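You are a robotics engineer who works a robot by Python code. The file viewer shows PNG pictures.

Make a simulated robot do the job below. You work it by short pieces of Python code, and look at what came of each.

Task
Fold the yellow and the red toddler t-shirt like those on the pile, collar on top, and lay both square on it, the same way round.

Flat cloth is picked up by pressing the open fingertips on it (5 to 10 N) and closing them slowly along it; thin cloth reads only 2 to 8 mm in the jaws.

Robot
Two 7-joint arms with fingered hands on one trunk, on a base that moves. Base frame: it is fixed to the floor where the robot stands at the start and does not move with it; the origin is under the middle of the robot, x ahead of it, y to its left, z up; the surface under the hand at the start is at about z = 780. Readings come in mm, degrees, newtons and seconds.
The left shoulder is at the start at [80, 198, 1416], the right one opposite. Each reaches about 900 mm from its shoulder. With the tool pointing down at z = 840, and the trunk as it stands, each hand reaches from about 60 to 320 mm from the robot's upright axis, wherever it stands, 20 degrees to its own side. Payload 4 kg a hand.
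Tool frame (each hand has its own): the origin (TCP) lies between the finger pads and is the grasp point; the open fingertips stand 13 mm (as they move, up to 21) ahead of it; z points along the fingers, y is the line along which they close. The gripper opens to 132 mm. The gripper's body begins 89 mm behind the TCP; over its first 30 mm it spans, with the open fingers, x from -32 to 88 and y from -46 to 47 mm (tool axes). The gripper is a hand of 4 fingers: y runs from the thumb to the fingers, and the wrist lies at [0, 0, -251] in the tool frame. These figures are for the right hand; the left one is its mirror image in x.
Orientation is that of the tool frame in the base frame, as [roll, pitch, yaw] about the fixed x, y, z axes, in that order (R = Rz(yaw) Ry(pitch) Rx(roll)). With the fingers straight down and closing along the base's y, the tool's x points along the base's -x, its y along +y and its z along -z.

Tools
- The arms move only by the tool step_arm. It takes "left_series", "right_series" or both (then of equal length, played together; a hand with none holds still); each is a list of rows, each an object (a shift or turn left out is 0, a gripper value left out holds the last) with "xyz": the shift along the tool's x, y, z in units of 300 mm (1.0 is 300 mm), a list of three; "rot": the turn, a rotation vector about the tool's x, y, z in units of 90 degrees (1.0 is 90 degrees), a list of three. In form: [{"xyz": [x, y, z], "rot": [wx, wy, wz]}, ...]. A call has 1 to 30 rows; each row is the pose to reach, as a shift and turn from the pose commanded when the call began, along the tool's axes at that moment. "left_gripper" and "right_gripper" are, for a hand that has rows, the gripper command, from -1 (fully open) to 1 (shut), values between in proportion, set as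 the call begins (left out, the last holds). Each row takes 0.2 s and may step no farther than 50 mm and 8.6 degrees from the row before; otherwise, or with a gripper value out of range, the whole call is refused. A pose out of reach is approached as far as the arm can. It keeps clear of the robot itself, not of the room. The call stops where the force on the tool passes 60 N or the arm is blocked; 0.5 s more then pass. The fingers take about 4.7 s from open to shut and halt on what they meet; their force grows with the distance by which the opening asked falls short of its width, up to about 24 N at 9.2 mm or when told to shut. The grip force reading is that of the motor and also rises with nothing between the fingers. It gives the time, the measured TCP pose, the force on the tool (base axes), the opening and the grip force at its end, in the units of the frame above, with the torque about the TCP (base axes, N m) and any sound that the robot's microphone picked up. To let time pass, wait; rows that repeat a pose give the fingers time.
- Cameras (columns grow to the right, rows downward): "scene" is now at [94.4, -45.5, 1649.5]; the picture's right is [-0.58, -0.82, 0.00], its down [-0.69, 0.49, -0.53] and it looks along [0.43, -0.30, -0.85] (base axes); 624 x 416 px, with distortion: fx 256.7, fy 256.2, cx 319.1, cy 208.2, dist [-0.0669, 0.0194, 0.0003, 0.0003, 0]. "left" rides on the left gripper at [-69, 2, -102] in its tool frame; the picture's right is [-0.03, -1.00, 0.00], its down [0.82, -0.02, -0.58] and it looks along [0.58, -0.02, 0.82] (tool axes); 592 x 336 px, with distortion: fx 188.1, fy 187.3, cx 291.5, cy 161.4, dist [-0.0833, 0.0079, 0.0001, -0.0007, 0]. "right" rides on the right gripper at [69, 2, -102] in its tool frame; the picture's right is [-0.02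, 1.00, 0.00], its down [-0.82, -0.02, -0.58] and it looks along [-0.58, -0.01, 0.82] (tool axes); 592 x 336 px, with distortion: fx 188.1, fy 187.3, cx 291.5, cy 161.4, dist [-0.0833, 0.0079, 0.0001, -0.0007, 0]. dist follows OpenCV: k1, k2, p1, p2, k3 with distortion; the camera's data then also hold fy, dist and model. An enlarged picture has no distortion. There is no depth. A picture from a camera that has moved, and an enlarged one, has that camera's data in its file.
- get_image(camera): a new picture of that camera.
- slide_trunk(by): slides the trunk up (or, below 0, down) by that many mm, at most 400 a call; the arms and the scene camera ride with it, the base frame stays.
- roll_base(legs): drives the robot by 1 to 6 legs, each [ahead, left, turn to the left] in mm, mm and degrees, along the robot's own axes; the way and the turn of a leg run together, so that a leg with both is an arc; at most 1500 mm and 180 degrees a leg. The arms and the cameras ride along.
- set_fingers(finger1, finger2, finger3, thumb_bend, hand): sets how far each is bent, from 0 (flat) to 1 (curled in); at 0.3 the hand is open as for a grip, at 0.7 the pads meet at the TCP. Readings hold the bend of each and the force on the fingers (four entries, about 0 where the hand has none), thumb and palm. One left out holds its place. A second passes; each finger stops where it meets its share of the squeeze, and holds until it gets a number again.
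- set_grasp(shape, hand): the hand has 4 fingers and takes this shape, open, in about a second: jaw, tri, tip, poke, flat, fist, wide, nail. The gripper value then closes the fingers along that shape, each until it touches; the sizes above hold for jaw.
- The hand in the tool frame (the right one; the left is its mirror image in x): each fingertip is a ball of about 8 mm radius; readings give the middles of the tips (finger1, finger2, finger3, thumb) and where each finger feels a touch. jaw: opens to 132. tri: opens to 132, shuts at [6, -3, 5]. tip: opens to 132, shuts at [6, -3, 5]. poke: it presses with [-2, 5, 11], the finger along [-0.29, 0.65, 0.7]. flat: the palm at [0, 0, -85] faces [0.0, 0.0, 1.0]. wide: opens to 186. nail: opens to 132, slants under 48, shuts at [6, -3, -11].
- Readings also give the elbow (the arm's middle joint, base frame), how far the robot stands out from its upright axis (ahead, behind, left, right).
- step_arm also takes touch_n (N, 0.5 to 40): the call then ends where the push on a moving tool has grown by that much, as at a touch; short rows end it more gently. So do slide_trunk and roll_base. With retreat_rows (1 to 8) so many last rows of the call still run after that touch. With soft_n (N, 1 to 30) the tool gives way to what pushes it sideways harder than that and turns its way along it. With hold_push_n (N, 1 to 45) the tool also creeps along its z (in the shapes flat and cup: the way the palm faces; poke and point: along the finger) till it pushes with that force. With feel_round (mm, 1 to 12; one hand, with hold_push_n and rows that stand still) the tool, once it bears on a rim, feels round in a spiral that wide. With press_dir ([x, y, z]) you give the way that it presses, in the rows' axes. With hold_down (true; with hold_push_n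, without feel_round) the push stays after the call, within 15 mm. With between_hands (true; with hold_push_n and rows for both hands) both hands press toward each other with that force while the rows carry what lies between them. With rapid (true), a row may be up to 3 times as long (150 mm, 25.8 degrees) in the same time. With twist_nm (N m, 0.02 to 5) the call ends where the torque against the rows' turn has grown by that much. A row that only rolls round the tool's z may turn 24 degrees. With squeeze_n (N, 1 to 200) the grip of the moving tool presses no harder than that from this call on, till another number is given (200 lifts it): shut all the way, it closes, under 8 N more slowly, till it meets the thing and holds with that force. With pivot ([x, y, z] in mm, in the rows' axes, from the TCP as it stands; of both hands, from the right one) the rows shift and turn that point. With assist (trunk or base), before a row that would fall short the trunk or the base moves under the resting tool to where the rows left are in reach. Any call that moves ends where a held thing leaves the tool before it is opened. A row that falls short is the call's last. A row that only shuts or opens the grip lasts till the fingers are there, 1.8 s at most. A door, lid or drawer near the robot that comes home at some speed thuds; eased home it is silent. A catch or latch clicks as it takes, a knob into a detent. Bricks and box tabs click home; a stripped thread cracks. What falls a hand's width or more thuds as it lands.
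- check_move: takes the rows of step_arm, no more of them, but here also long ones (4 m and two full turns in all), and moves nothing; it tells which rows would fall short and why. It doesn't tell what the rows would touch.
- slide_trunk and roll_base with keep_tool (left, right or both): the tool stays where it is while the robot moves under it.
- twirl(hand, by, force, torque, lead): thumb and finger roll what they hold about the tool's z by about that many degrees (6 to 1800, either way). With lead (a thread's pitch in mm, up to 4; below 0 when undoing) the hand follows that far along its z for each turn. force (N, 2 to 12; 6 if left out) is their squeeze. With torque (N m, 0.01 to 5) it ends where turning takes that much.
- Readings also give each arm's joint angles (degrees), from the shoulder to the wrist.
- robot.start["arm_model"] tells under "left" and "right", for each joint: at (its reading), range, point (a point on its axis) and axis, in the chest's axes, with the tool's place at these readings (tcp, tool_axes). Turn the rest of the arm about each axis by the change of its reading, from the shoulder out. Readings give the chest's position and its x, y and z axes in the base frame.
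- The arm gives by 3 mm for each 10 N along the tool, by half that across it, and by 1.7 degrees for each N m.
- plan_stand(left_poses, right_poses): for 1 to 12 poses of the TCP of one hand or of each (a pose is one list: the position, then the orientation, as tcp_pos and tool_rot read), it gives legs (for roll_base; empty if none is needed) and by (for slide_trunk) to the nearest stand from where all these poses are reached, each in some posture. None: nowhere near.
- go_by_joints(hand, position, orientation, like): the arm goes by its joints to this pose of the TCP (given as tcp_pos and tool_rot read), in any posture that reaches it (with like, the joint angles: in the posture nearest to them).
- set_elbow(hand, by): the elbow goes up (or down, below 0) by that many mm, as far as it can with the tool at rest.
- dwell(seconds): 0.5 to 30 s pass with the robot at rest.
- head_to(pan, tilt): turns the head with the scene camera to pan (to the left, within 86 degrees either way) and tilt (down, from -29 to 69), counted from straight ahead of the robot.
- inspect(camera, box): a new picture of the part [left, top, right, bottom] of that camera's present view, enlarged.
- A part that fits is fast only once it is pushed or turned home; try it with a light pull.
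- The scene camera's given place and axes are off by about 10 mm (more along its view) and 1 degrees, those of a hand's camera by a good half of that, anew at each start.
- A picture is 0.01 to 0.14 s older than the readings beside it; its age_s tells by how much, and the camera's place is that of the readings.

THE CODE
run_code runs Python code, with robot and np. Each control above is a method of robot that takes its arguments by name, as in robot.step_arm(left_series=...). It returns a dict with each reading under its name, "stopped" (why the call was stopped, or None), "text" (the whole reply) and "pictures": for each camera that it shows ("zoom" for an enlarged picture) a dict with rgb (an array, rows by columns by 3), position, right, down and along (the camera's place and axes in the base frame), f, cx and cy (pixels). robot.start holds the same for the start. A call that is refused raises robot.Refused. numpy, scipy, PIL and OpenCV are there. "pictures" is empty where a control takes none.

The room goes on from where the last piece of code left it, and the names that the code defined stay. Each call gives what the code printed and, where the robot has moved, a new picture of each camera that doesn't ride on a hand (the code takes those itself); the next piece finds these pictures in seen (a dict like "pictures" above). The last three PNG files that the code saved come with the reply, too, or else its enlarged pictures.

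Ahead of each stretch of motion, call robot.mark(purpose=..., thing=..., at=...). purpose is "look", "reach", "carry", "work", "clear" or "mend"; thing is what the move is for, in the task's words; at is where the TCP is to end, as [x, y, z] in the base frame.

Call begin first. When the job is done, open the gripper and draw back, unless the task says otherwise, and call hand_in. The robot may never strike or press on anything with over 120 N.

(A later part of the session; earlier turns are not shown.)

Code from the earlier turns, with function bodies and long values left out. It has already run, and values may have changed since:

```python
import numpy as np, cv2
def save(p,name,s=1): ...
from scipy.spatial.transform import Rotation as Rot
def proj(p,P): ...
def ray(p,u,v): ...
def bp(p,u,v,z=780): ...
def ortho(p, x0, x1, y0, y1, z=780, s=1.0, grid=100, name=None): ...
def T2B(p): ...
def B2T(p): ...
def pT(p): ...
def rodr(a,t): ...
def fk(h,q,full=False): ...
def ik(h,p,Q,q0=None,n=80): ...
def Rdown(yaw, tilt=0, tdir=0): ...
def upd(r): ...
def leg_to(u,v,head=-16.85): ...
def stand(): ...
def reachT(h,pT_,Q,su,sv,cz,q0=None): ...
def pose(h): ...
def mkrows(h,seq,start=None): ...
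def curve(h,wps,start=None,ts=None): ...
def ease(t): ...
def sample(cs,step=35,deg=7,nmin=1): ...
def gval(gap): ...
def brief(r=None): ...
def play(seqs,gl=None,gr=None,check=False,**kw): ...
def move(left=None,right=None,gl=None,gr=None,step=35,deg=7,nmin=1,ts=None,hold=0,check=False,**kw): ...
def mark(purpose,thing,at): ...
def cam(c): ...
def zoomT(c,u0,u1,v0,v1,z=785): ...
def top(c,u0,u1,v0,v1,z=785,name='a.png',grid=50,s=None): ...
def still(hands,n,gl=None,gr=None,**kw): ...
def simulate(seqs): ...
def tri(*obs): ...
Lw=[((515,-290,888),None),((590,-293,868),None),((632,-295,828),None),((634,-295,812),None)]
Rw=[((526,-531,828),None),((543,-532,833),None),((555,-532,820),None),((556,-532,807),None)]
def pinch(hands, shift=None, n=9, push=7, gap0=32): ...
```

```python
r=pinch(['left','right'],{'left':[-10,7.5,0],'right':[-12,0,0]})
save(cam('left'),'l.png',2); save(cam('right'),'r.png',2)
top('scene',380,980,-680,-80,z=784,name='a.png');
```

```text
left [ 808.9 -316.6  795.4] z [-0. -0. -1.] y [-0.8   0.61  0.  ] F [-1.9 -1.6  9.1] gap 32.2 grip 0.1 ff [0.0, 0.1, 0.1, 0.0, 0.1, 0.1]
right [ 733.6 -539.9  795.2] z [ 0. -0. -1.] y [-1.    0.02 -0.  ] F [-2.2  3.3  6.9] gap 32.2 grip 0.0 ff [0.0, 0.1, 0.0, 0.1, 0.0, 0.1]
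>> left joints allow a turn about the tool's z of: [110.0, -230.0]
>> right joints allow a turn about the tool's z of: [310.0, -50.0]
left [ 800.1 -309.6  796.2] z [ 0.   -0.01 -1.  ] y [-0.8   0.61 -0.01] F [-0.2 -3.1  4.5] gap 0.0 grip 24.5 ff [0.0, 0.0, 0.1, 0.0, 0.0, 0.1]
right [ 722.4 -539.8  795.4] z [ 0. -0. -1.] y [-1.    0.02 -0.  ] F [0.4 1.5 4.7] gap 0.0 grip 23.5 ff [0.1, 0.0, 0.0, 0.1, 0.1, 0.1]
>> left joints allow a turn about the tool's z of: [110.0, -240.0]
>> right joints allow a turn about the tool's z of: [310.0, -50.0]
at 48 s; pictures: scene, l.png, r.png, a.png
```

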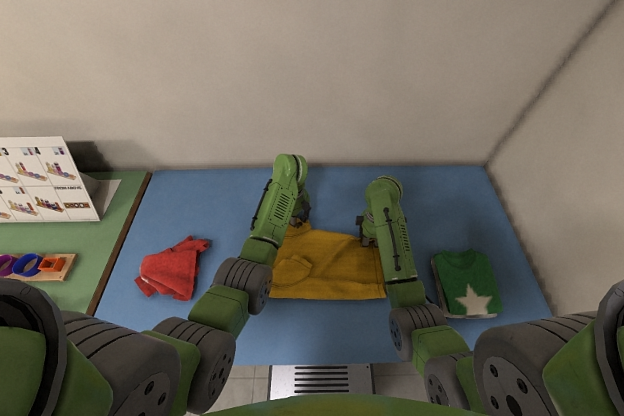

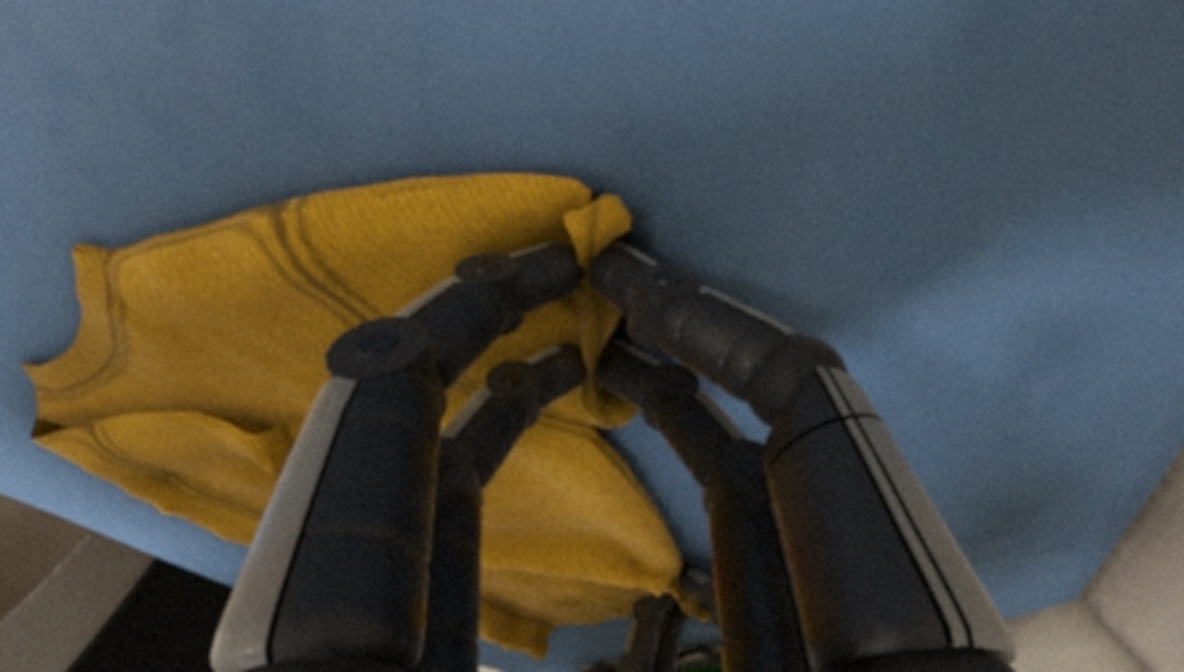

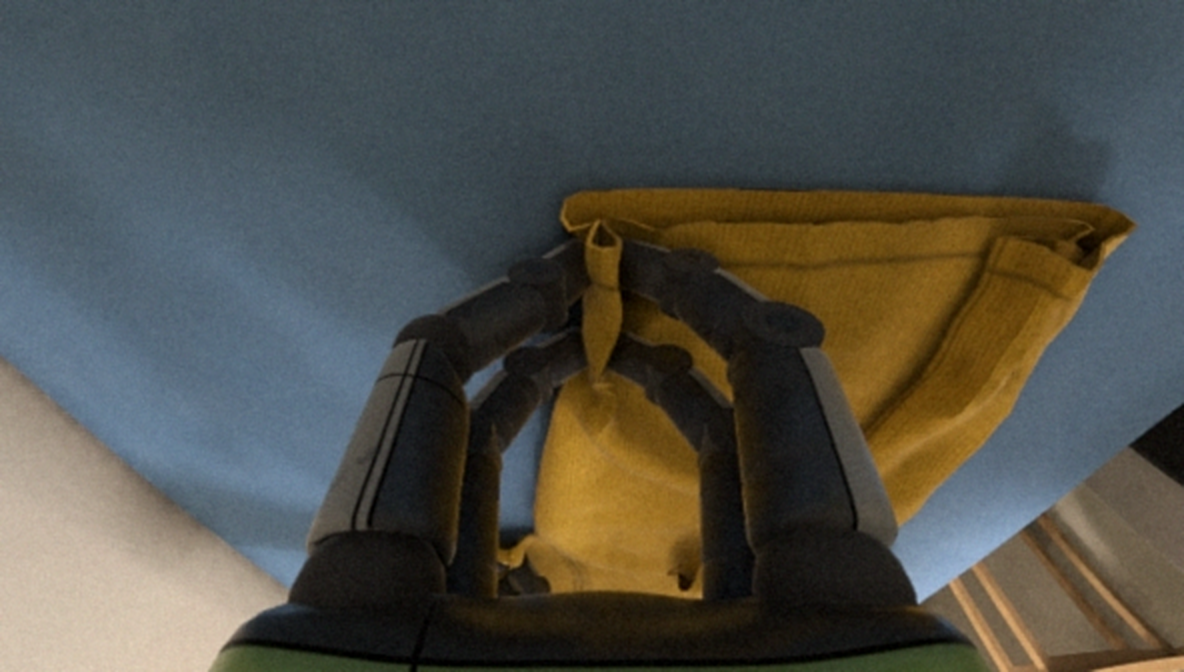

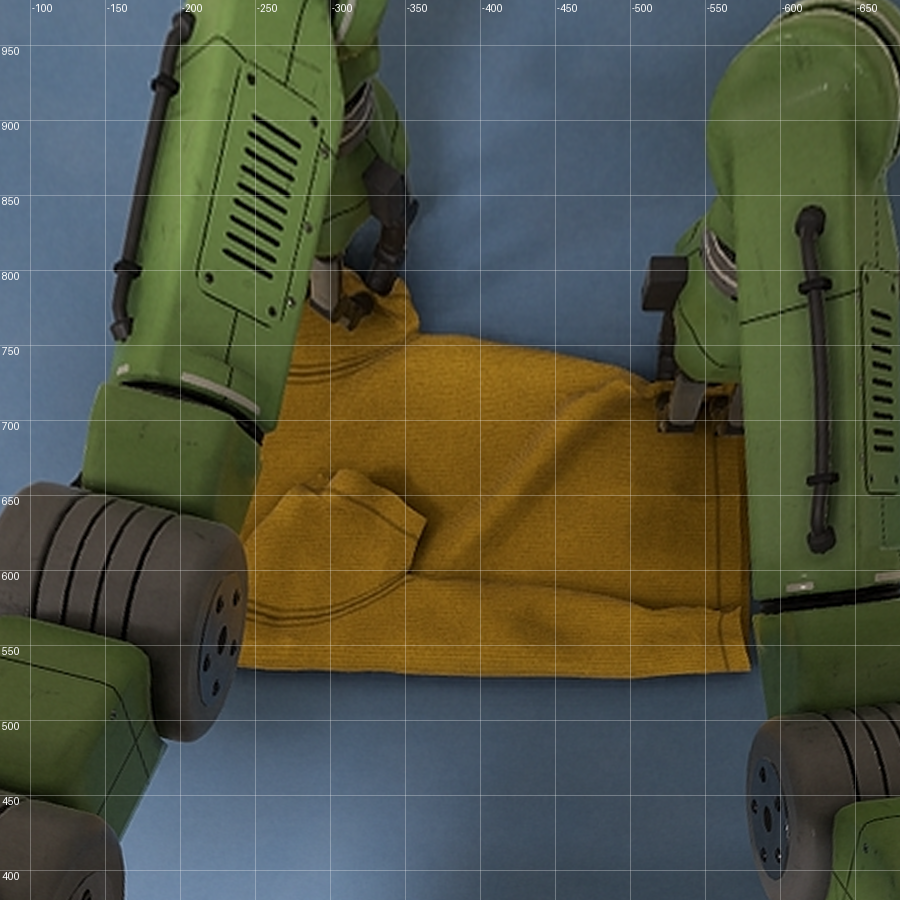

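```python
mark('work','yellow t-shirt, fold far side',[612,-305,816])
Lw=[((772,-309,850),Rdown(66,4)),((705,-307,874),Rdown(90,12)),((638,-306,852),Rdown(114,20)),((611,-305,816),Rdown(125,24))]
Rw=[((717,-540,820),Rdown(89,5)),((698,-539,831),Rdown(89,15)),((675,-538,820),Rdown(89,25)),((664,-538,804),Rdown(89,30))]
ts=[0.25,0.52,0.8,1.0]
s=sample({'left':curve('left',Lw,ts=ts),'right':curve('right',Rw,ts=ts)},step=22); print(len(s['left'])); simulate(s)
r=play(s)
top('scene',380,980,-680,-80,z=784,name='a.png')
save(cam('left'),'l.png',2); save(cam('right'),'r.png',2)
```

```text
17
left worst 0.5 min [-34. -35.  25.  55. 127. 102. -62.] max [-15.  10.  46. 115. 139. 133.  36.]
right worst 0.4 min [ -12.  -31.   15.   84.   19. -133. -142.] max [  -6.   -4.   28.  117.   49.  -86. -123.]
left [ 609.5 -305.3  812.5] z [ 0.4   0.   -0.92] y [-0.75 -0.58 -0.33] F [-0.4 -2.7 -1. ] gap 0.0 grip 24.5 ff [0.0, 0.0, 0.1, 0.0, 0.0, 0.0]
right [ 663.4 -538.   801.6] z [ 0.5   0.   -0.87] y [-0.87  0.02 -0.5 ] F [-0.7  3.6  2.7] gap 0.0 grip 24.0 ff [0.0, 0.0, 0.1, 0.0, 0.0, 0.0]
>> left joints allow a turn about the tool's z of: [210.0, -130.0]
>> right joints allow a turn about the tool's z of: [310.0, -30.0]
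at 53 s; pictures: scene, a.png, l.png, r.png
```

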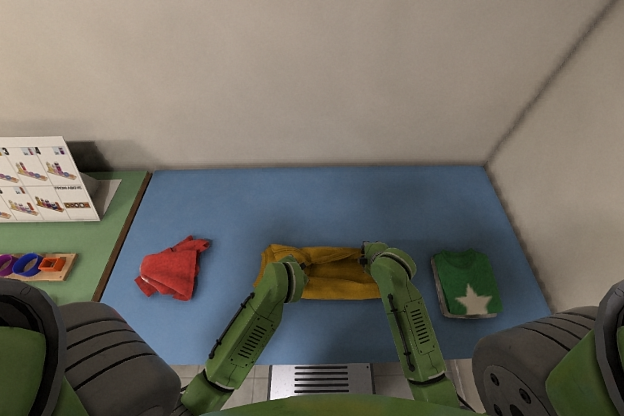

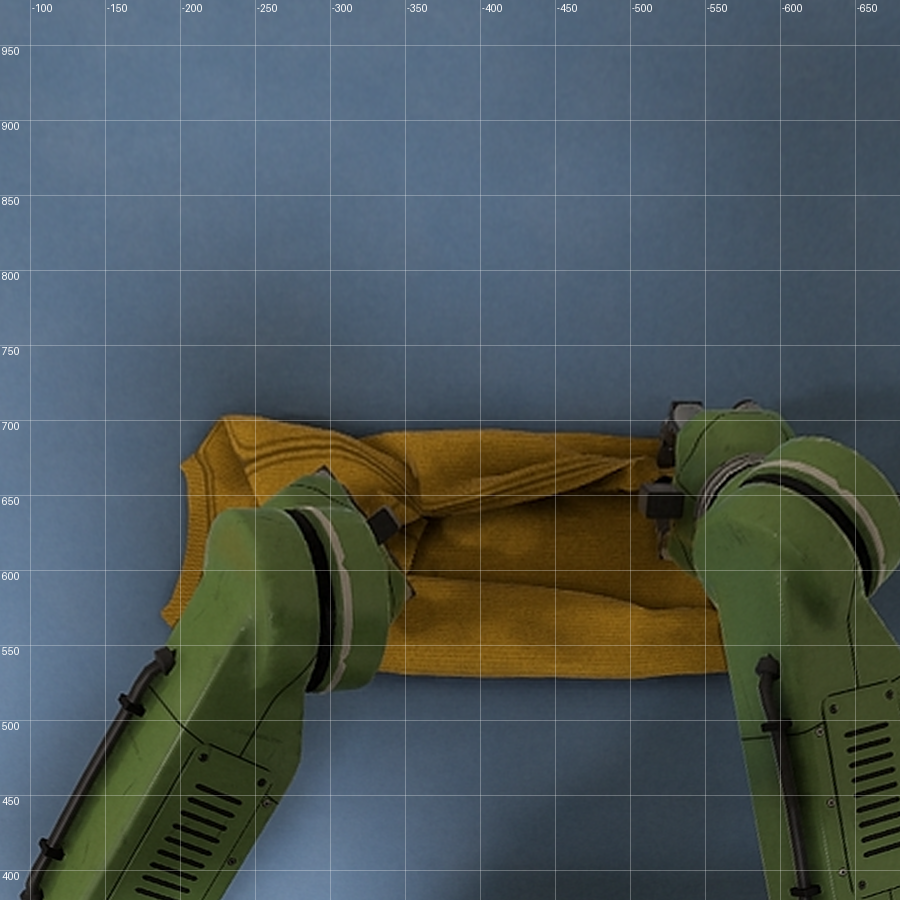

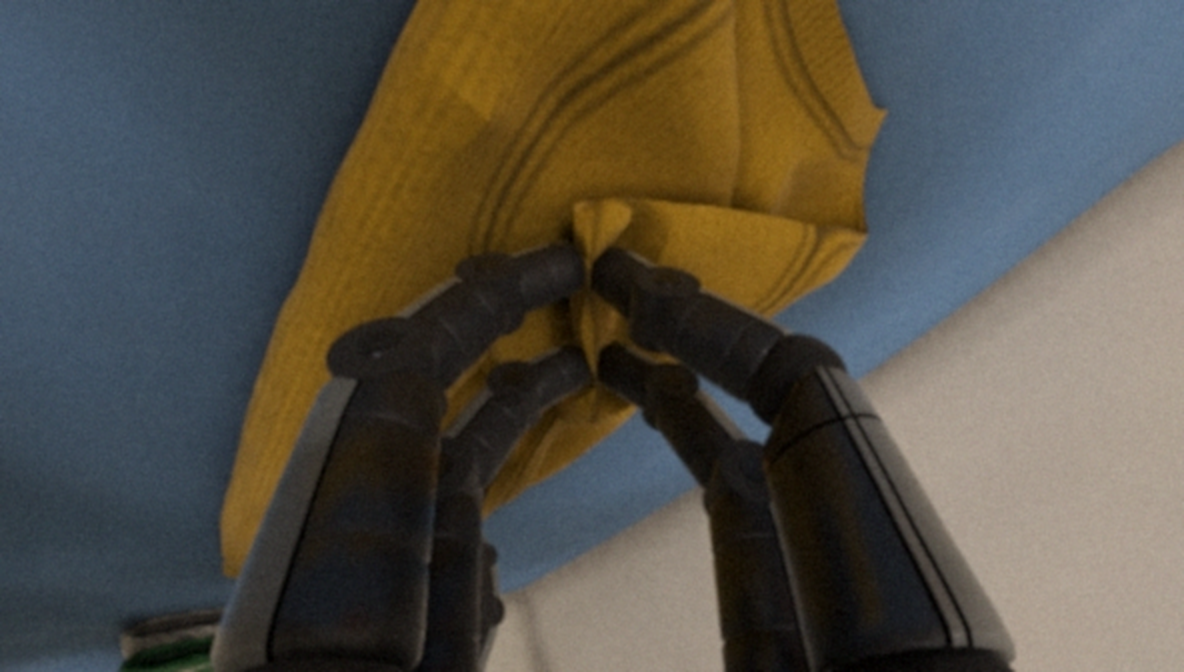

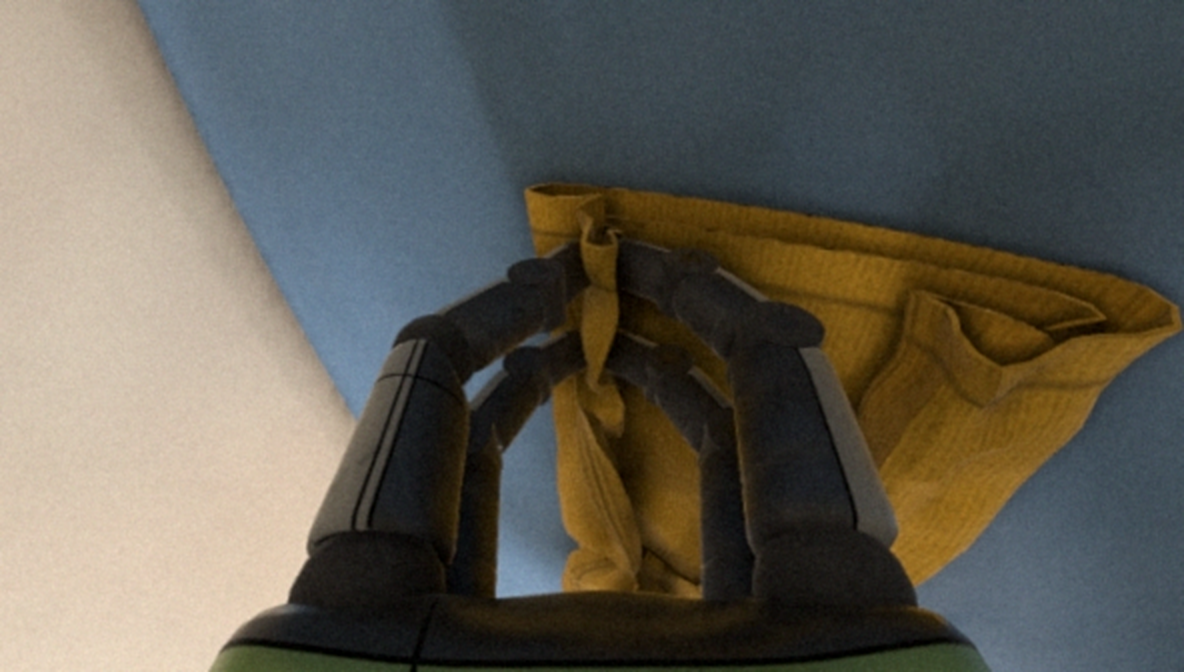

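```python
mark('clear','yellow t-shirt, far flap',[595,-312,830])
r=move(left=[((600,-309,822),None)],right=[((655,-538,811),None)],gl=30,gr=30,nmin=6)
r=move(left=[((590,-315,860),Rdown(120,20)),((620,-380,900),Rdown(75,5))],right=[((645,-540,850),Rdown(85,25)),((590,-590,890),Rdown(40,5))],gl=44,gr=44,ts=[0.3,1.0],step=32)
top('scene',450,800,-650,-130,z=790,name='a.png')
save(cam('left'),'l.png',2); save(cam('right'),'r.png',2)
```

```text
left [ 600.  -308.7  821.6] z [ 0.4   0.   -0.92] y [-0.75 -0.58 -0.33] F [-0.4  0.1 -2.1] gap 30.4 grip 0.0 ff [0.0, 0.0, 0.0, 0.0, 0.0, 0.1]
right [ 655.3 -537.7  811. ] z [ 0.5   0.   -0.87] y [-0.87  0.02 -0.5 ] F [-0.   2.1 -1.6] gap 30.2 grip 0.1 ff [0.1, 0.0, 0.1, 0.1, 0.1, 0.1]
>> left joints allow a turn about the tool's z of: [220.0, -130.0]
>> right joints allow a turn about the tool's z of: [310.0, -30.0]
left [ 620.8 -380.6  900.1] z [ 0.09 -0.   -1.  ] y [-0.96  0.26 -0.09] F [-0.1 -0.  -0.9] gap 43.8 grip 0.1 ff [0.0, 0.0, 0.1, 0.1, 0.1, 0.0]
right [ 591.  -590.7  889.6] z [ 0.08  0.   -1.  ] y [-0.64  0.77 -0.05] F [-0.7  3.  -1.6] gap 43.5 grip 0.0 ff [0.0, 0.0, 0.1, 0.0, 0.0, 0.0]
>> left joints allow a turn about the tool's z of: [140.0, -220.0]
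>> right joints allow a turn about the tool's z of: [260.0, -110.0]
at 57 s; pictures: scene, a.png, l.png, r.png
```

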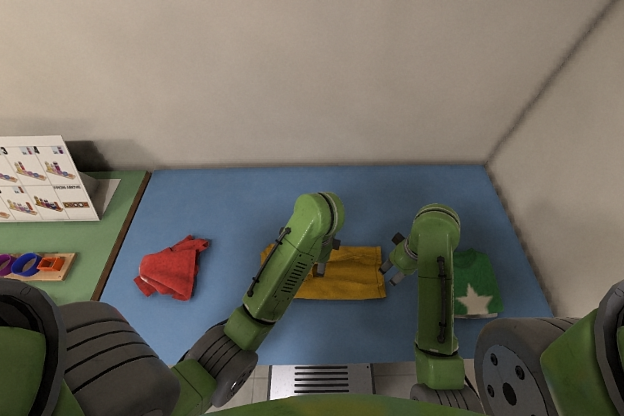

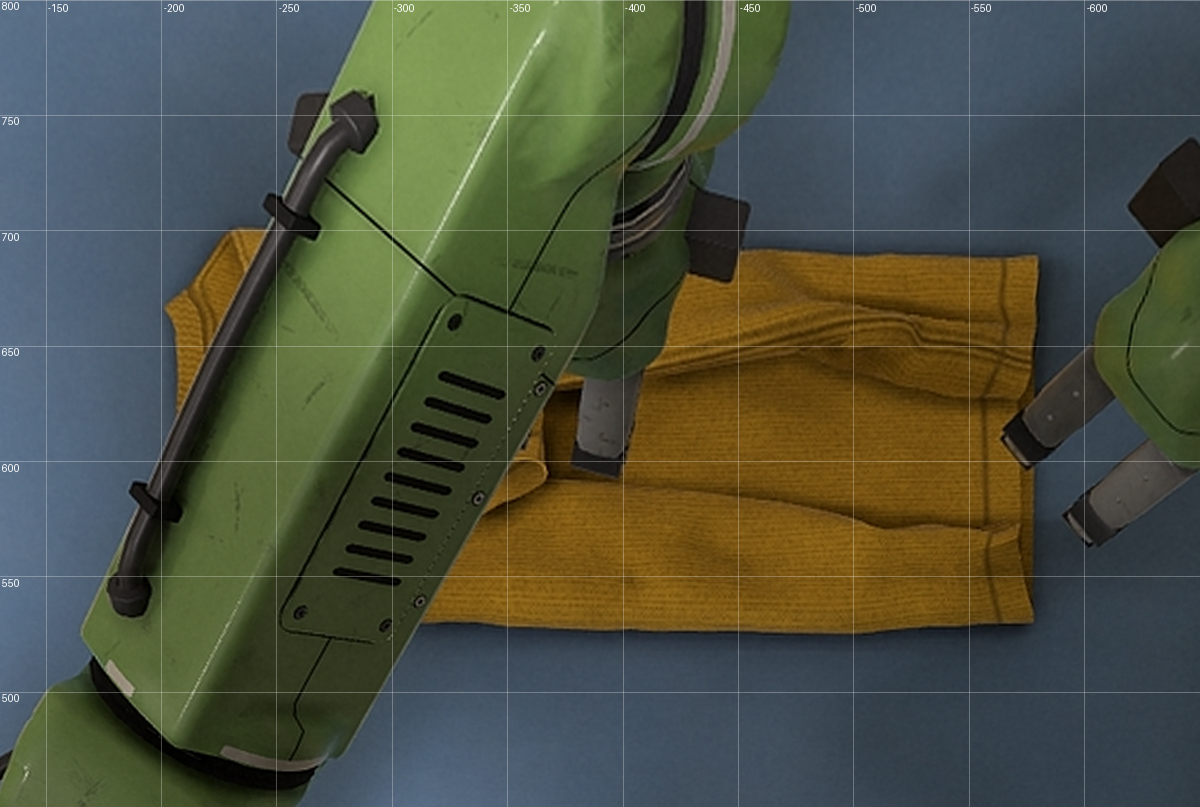

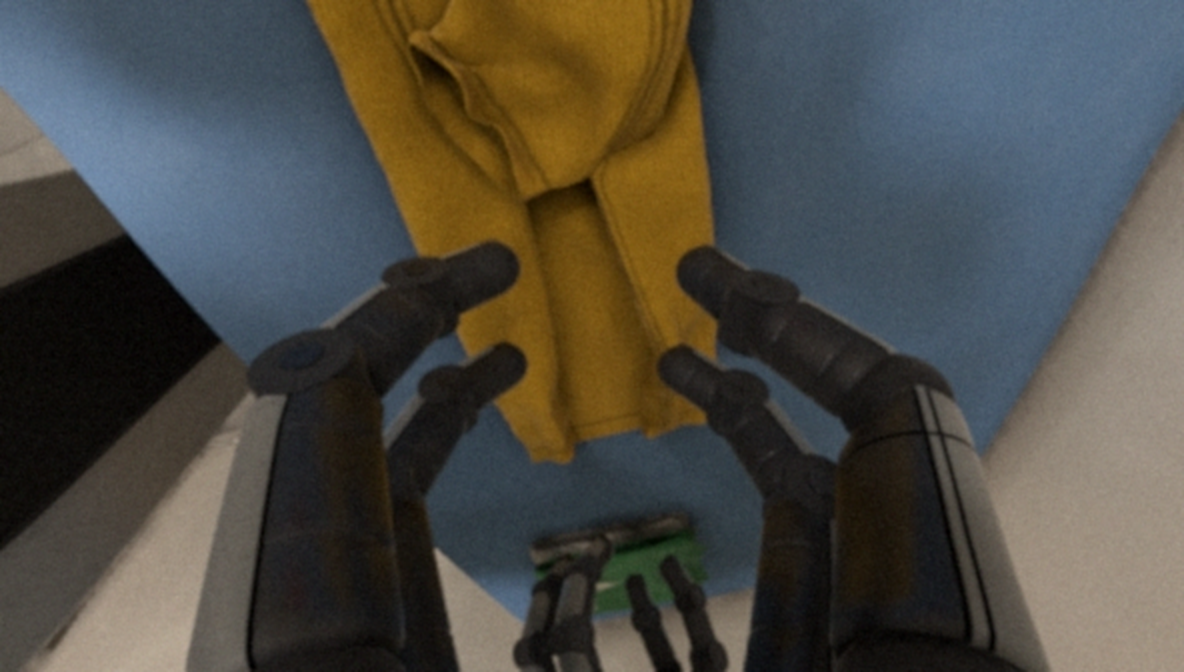

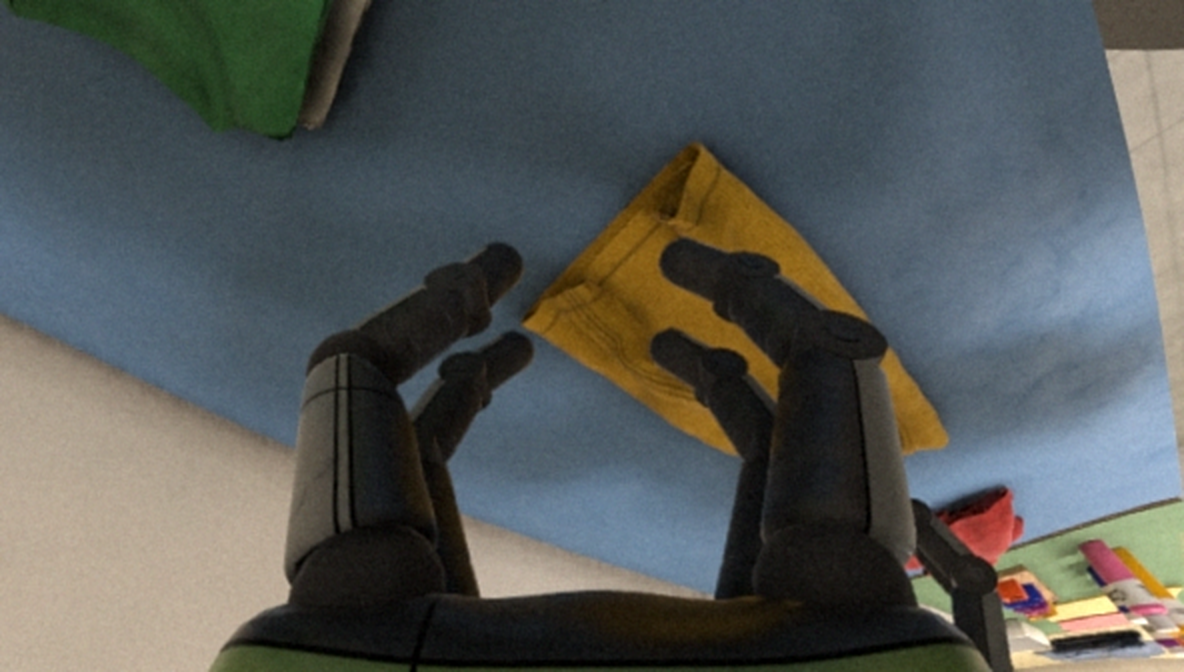

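```python
def chk(left=None,right=None):
    args={}
    if left is not None: args['left_series']=mkrows('left',left)
    if right is not None: args['right_series']=mkrows('right',right)
    t=robot.check_move(**args)['text']; print('\n'.join(l for l in t.split('\n') if 'fingertips at the last' not in l and not l.startswith('at ')))
for ul,ur,tl,tr in ((672,557,0,0),(676,553,0,0),(672,557,6,6),(672,557,10,10)):
    print(ul,ur,tl,tr)
    QL=Rdown(0,tl,180); QR=Rdown(0,tr,0)
    chk([((ul,-556,850),QL),((ul,-556,796),QL)],[((ur,-556,850),QR),((ur,-556,796),QR)])
```

```text
672 557 0 0
left hand would fall short: row 1 (row 1: the arm would meet the other arm; short by 6.0 mm and 2.0 degrees; another posture of the arm reaches the last pose; with assist the robot looks for a place from which the rows are in reach)
676 553 0 0
every row is in reach
672 557 6 6
every row is in reach
672 557 10 10
every row is in reach
at 57 s; pictures: scene
```

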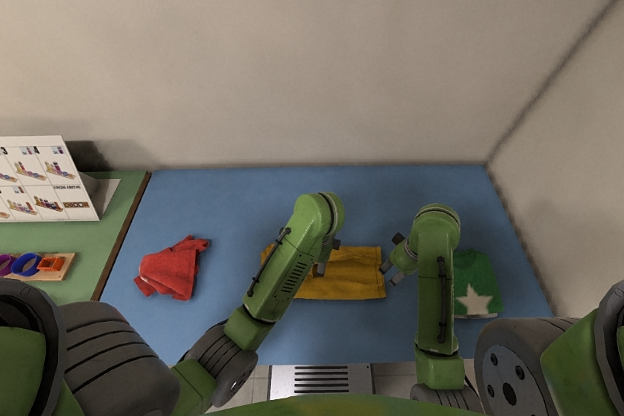

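```python
QL=Rdown(0,4,180); QR=Rdown(0,4,0)
Lw=[((668,-500,870),Rdown(25,4,180)),((673,-548,825),QL),((673,-548,803),QL)]
Rw=[((556,-575,865),Rdown(12,4,0)),((557,-548,825),QR),((557,-548,803),QR)]
s=sample({'left':curve('left',Lw,ts=[0.55,0.87,1]),'right':curve('right',Rw,ts=[0.55,0.87,1])},step=28); print(len(s['left']))
chk(s['left'],s['right'])
mark('reach','yellow t-shirt, hem corners',[673,-548,798])
r=play(s,gl=36,gr=36)
save(cam('left'),'l.png',2); save(cam('right'),'r.png',2)
```

```text
17
every row is in reach
left [ 672.3 -547.9  802.6] z [-0.07  0.   -1.  ] y [0. 1. 0.] F [-0.4 -0.7 -1.7] gap 35.7 grip 0.1 ff [0.1, 0.0, 0.1, 0.0, 0.0, 0.0]
right [ 556.1 -548.   803.8] z [ 0.07 -0.01 -1.  ] y [-0.    1.   -0.01] F [-0.3  2.9  0.5] gap 35.7 grip 0.0 ff [0.0, 0.0, 0.0, 0.1, 0.1, 0.0]
>> left joints allow a turn about the tool's z of: [90.0, -260.0]
>> right joints allow a turn about the tool's z of: [210.0, -140.0]
at 62 s; pictures: scene, l.png, r.png
```

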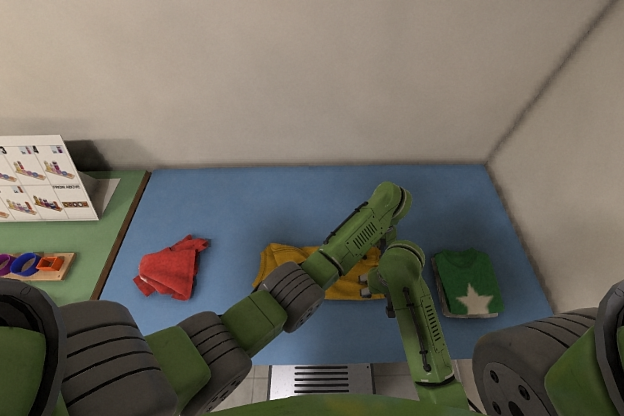

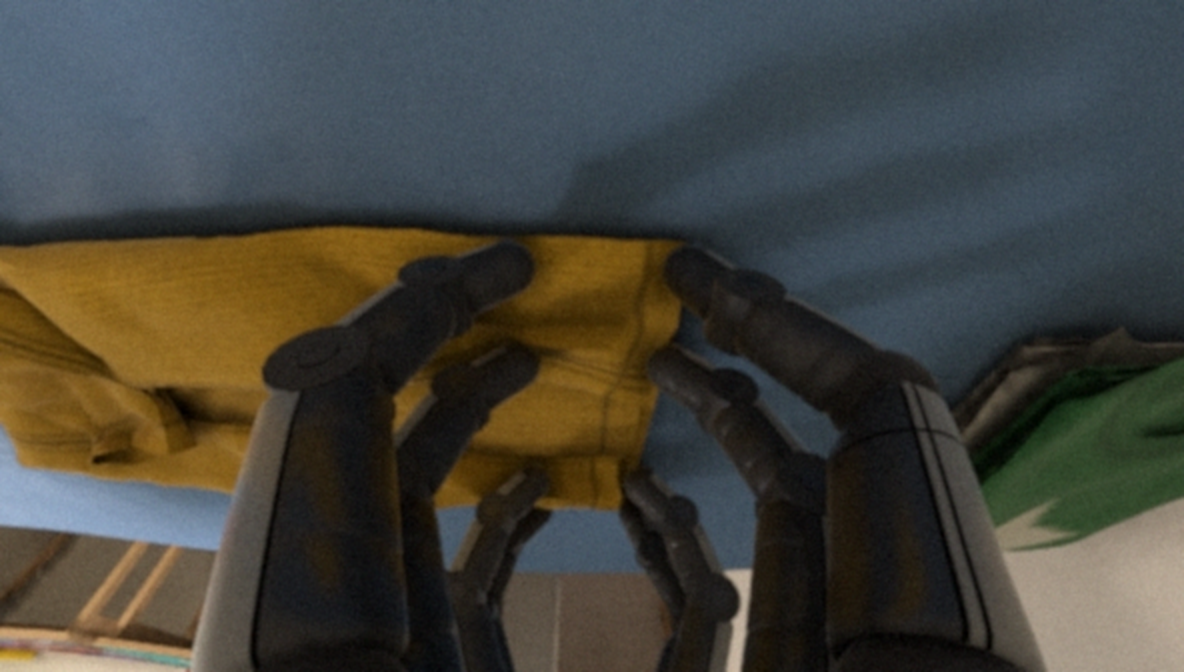

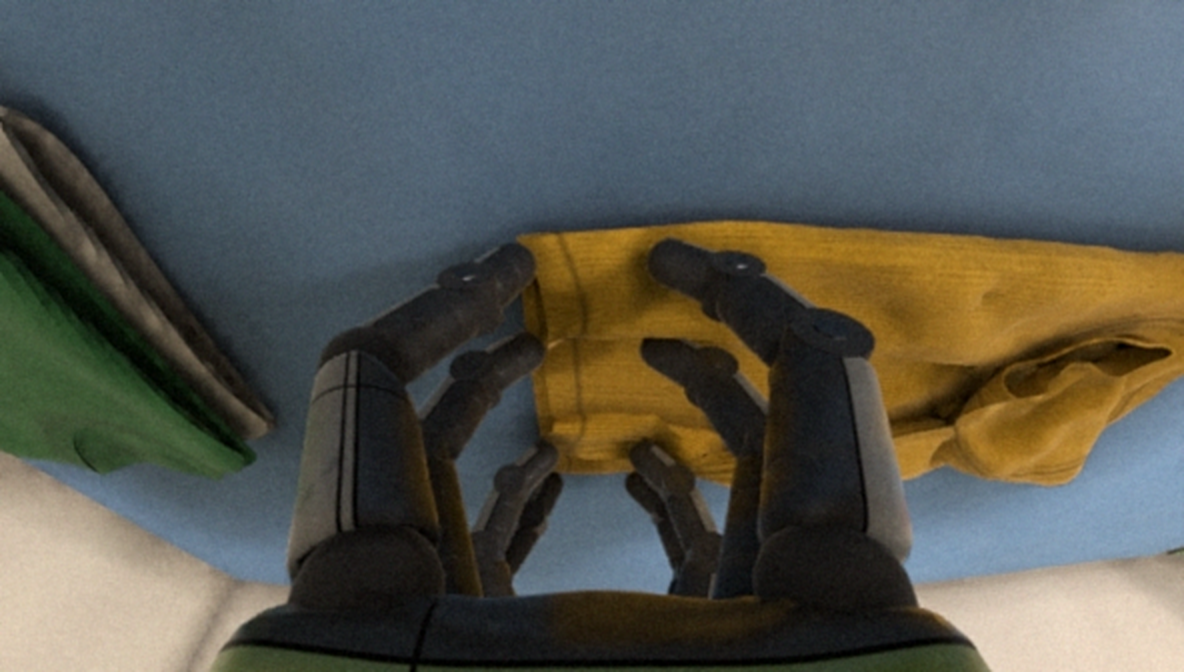

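```python
r=pinch(['left','right'],{'left':[0,13,0],'right':[0,13,0]},gap0=36)
save(cam('left'),'l.png',2); save(cam('right'),'r.png',2)
```

```text
left [ 672.2 -548.   796.8] z [-0.07  0.   -1.  ] y [-0.  1.  0.] F [-0.2 -0.1  7.4] gap 36.0 grip 0.2 ff [0.1, 0.0, 0.0, 0.1, 0.0, 0.1]
right [ 556.3 -547.6  798.8] z [ 0.07 -0.   -1.  ] y [-0.  1. -0.] F [-0.8  1.7  3.8] gap 35.4 grip 0.1 ff [0.0, 0.0, 0.1, 0.1, 0.0, 0.1]
>> left joints allow a turn about the tool's z of: [90.0, -260.0]
>> right joints allow a turn about the tool's z of: [220.0, -140.0]
left [ 672.5 -535.   797.6] z [-0.06 -0.   -1.  ] y [-0.  1. -0.] F [-2.  -1.   8.5] gap 0.0 grip 24.0 ff [0.0, 0.0, 0.0, 0.1, 0.1, 0.1]
right [ 556.1 -535.   797.6] z [ 0.07 -0.   -1.  ] y [-0.  1. -0.] F [-0.4 -0.4  4.5] gap 0.0 grip 24.1 ff [0.2, 0.0, 0.1, 0.0, 0.0, 0.0]
>> left joints allow a turn about the tool's z of: [90.0, -260.0]
>> right joints allow a turn about the tool's z of: [210.0, -140.0]
at 66 s; pictures: scene, l.png, r.png
```

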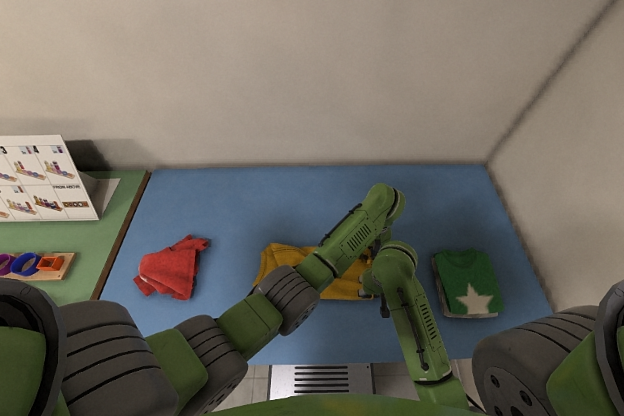

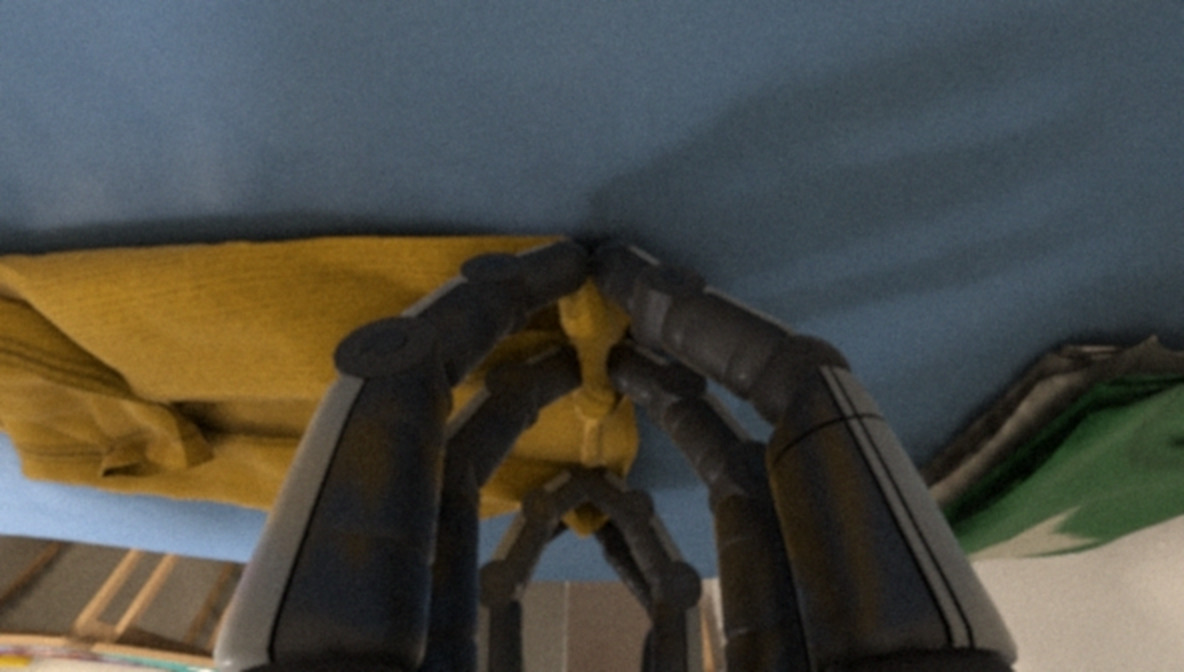

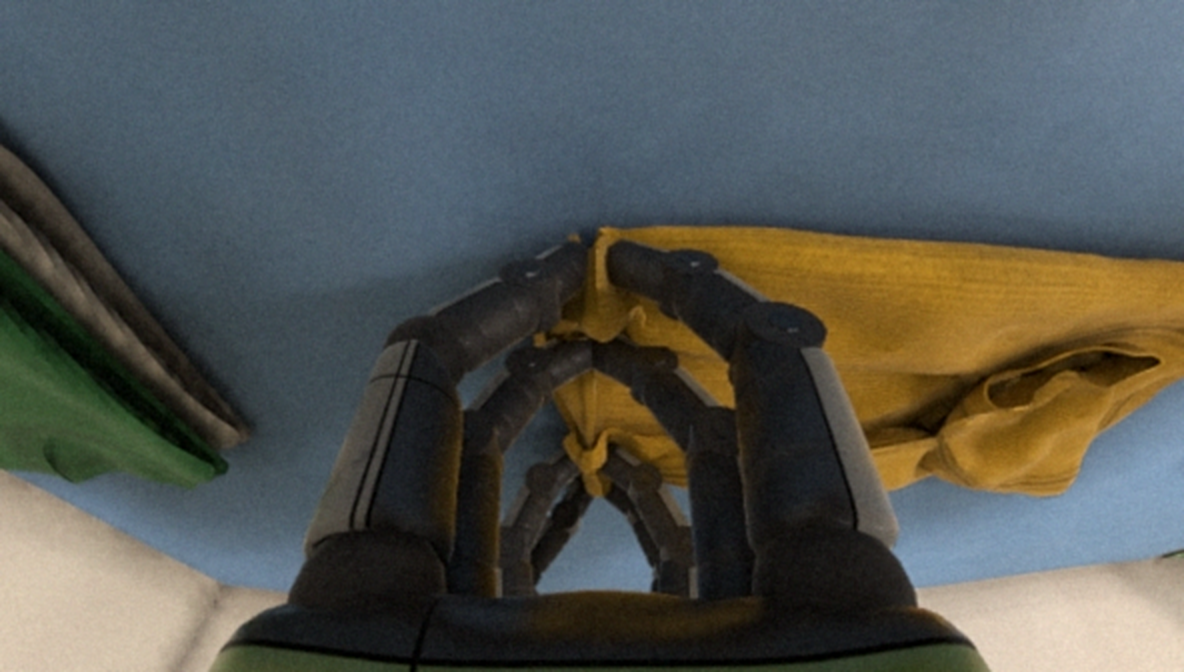

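```python
mark('work','yellow t-shirt, fold hem onto shoulders',[675,-252,826])
Lw=[((673,-520,845),None),((674,-478,888),None)]
Rw=[((556,-520,845),None),((557,-478,888),None)]
r=move(left=Lw,right=Rw,step=22)
save(cam('left'),'l.png',2); save(cam('right'),'r.png',2)
save(robot.inspect(camera='scene',box=[240,200,420,320])['pictures']['zoom'],'z.png',2)
```

```text
left [ 673.5 -477.7  884.4] z [-0.07  0.   -1.  ] y [0. 1. 0.] F [-0.8 -1.6 -0.4] gap 0.0 grip 24.0 ff [0.0, 0.0, 0.0, 0.1, 0.0, 0.1]
right [ 557.6 -477.3  886.6] z [ 0.07 -0.   -1.  ] y [-0.  1. -0.] F [ 0.6  0.5 -0.4] gap 0.0 grip 23.4 ff [0.0, 0.0, 0.0, 0.0, 0.0, 0.1]
>> left joints allow a turn about the tool's z of: [80.0, -290.0]
>> right joints allow a turn about the tool's z of: [190.0, -180.0]
at 69 s; pictures: scene, l.png, r.png, z.png
```

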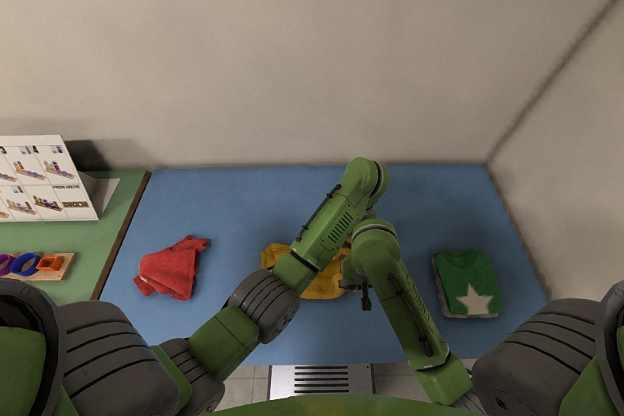

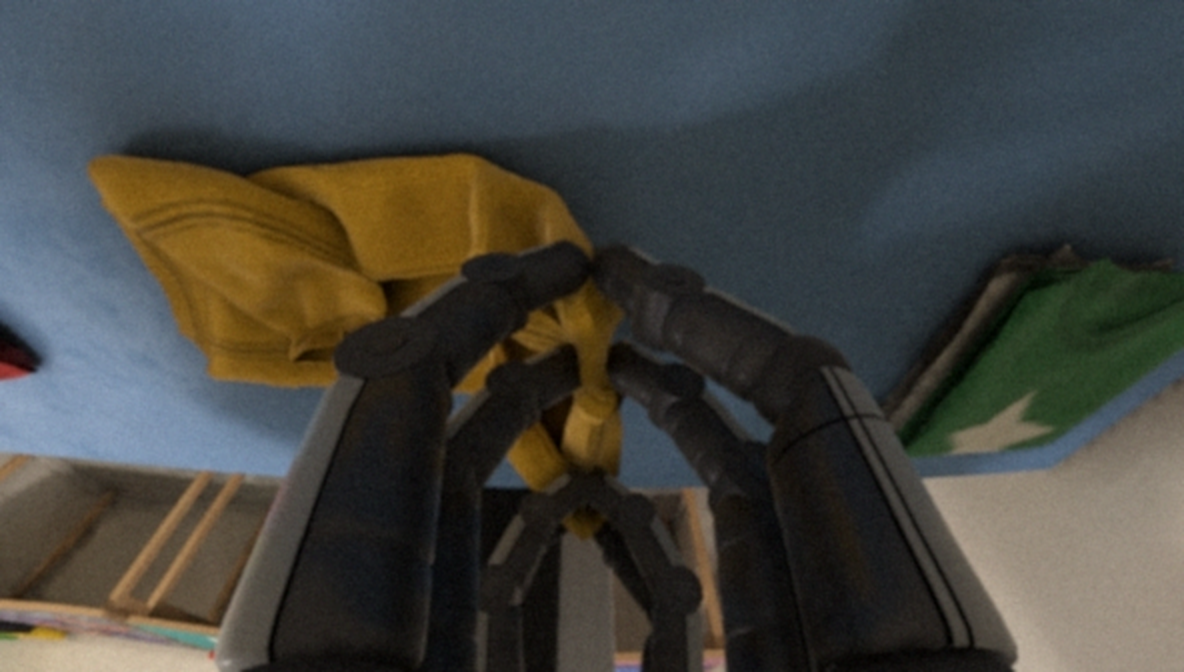

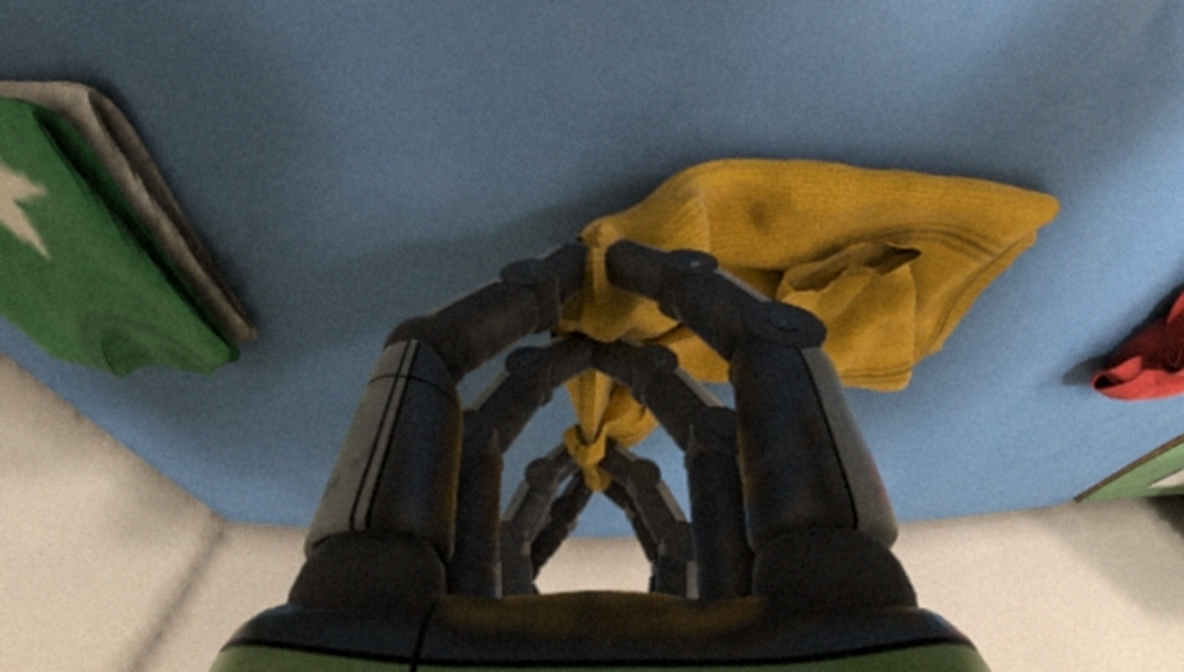

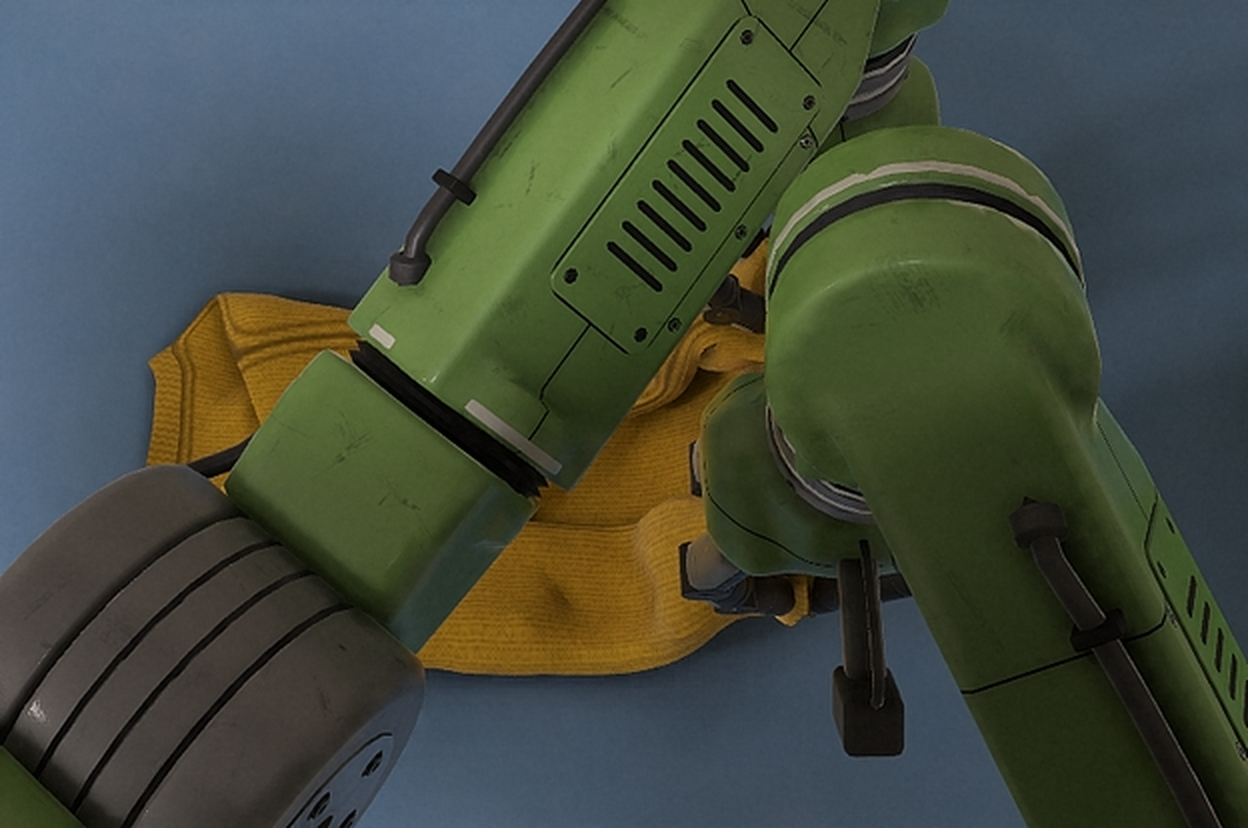

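```python
r=upd(robot.roll_base(legs=[[0,170,0]])); brief(r); print(stand())
top('scene',450,800,-600,-80,z=790,name='a.png')
save(cam('left'),'l.png',2); save(cam('right'),'r.png',2)
for tl,tr in ((35,10),(35,20),(40,25),(30,0)):
    QL=Rot.from_euler('x',-tl,degrees=True).as_matrix()@Rdown(0,4,180); QR=Rot.from_euler('x',-tr,degrees=True).as_matrix()@Rdown(0,4,0)
    print(tl,tr,QL[:,2].round(2)); chk([((676,-252,826),QL)],[((559,-252,826),QR)])
```

```text
left [ 674.1 -303.   883.9] z [-0.07 -0.   -1.  ] y [-0.  1.  0.] F [-0.8 -1.1 -1.7] gap 0.0 grip 24.4 ff [0.0, 0.0, 0.0, 0.0, 0.1, 0.1]
right [ 558.1 -303.4  886.4] z [ 0.07 -0.   -1.  ] y [-0.01  1.   -0.01] F [-0.5  0.8 -0.9] gap 0.0 grip 24.1 ff [0.0, 0.1, 0.0, 0.0, 0.1, 0.0]
(array([ 256.5, -214.1]), -16.8)
35 10 [-0.07 -0.57 -0.82]
left hand would fall short: row 1 (row 1: joint 5 at its end (1 is at the shoulder); short by 14.0 mm and 6.0 degrees; another posture of the arm reaches the last pose; with assist the robot looks for a place from which the rows are in reach)
35 20 [-0.07 -0.57 -0.82]
left hand would fall short: row 1 (row 1: joint 5 at its end (1 is at the shoulder); short by 14.0 mm and 6.0 degrees; another posture of the arm reaches the last pose; with assist the robot looks for a place from which the rows are in reach)
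40 25 [-0.07 -0.64 -0.76]
left hand would fall short: row 1 (row 1: joint 5 at its end (1 is at the shoulder); short by 21.0 mm and 11.0 degrees; another posture of the arm reaches the last pose; with assist the robot looks for a place from which the rows are in reach)
right hand would fall short: row 1 (row 1: the arm would meet the other arm; short by 8.0 mm and 2.0 degrees; the last pose is in reach with the trunk moved by 100.0 mm; with assist the robot looks for a place from which the rows are in reach)
30 0 [-0.07 -0.5  -0.86]
left hand would fall short: row 1 (row 1: joint 5 at its end (1 is at the shoulder); short by 6.0 mm and 2.0 degrees; another posture of the arm reaches the last pose; with assist the robot looks for a place from which the rows are in reach)
at 74 s; pictures: scene, a.png, l.png, r.png
```

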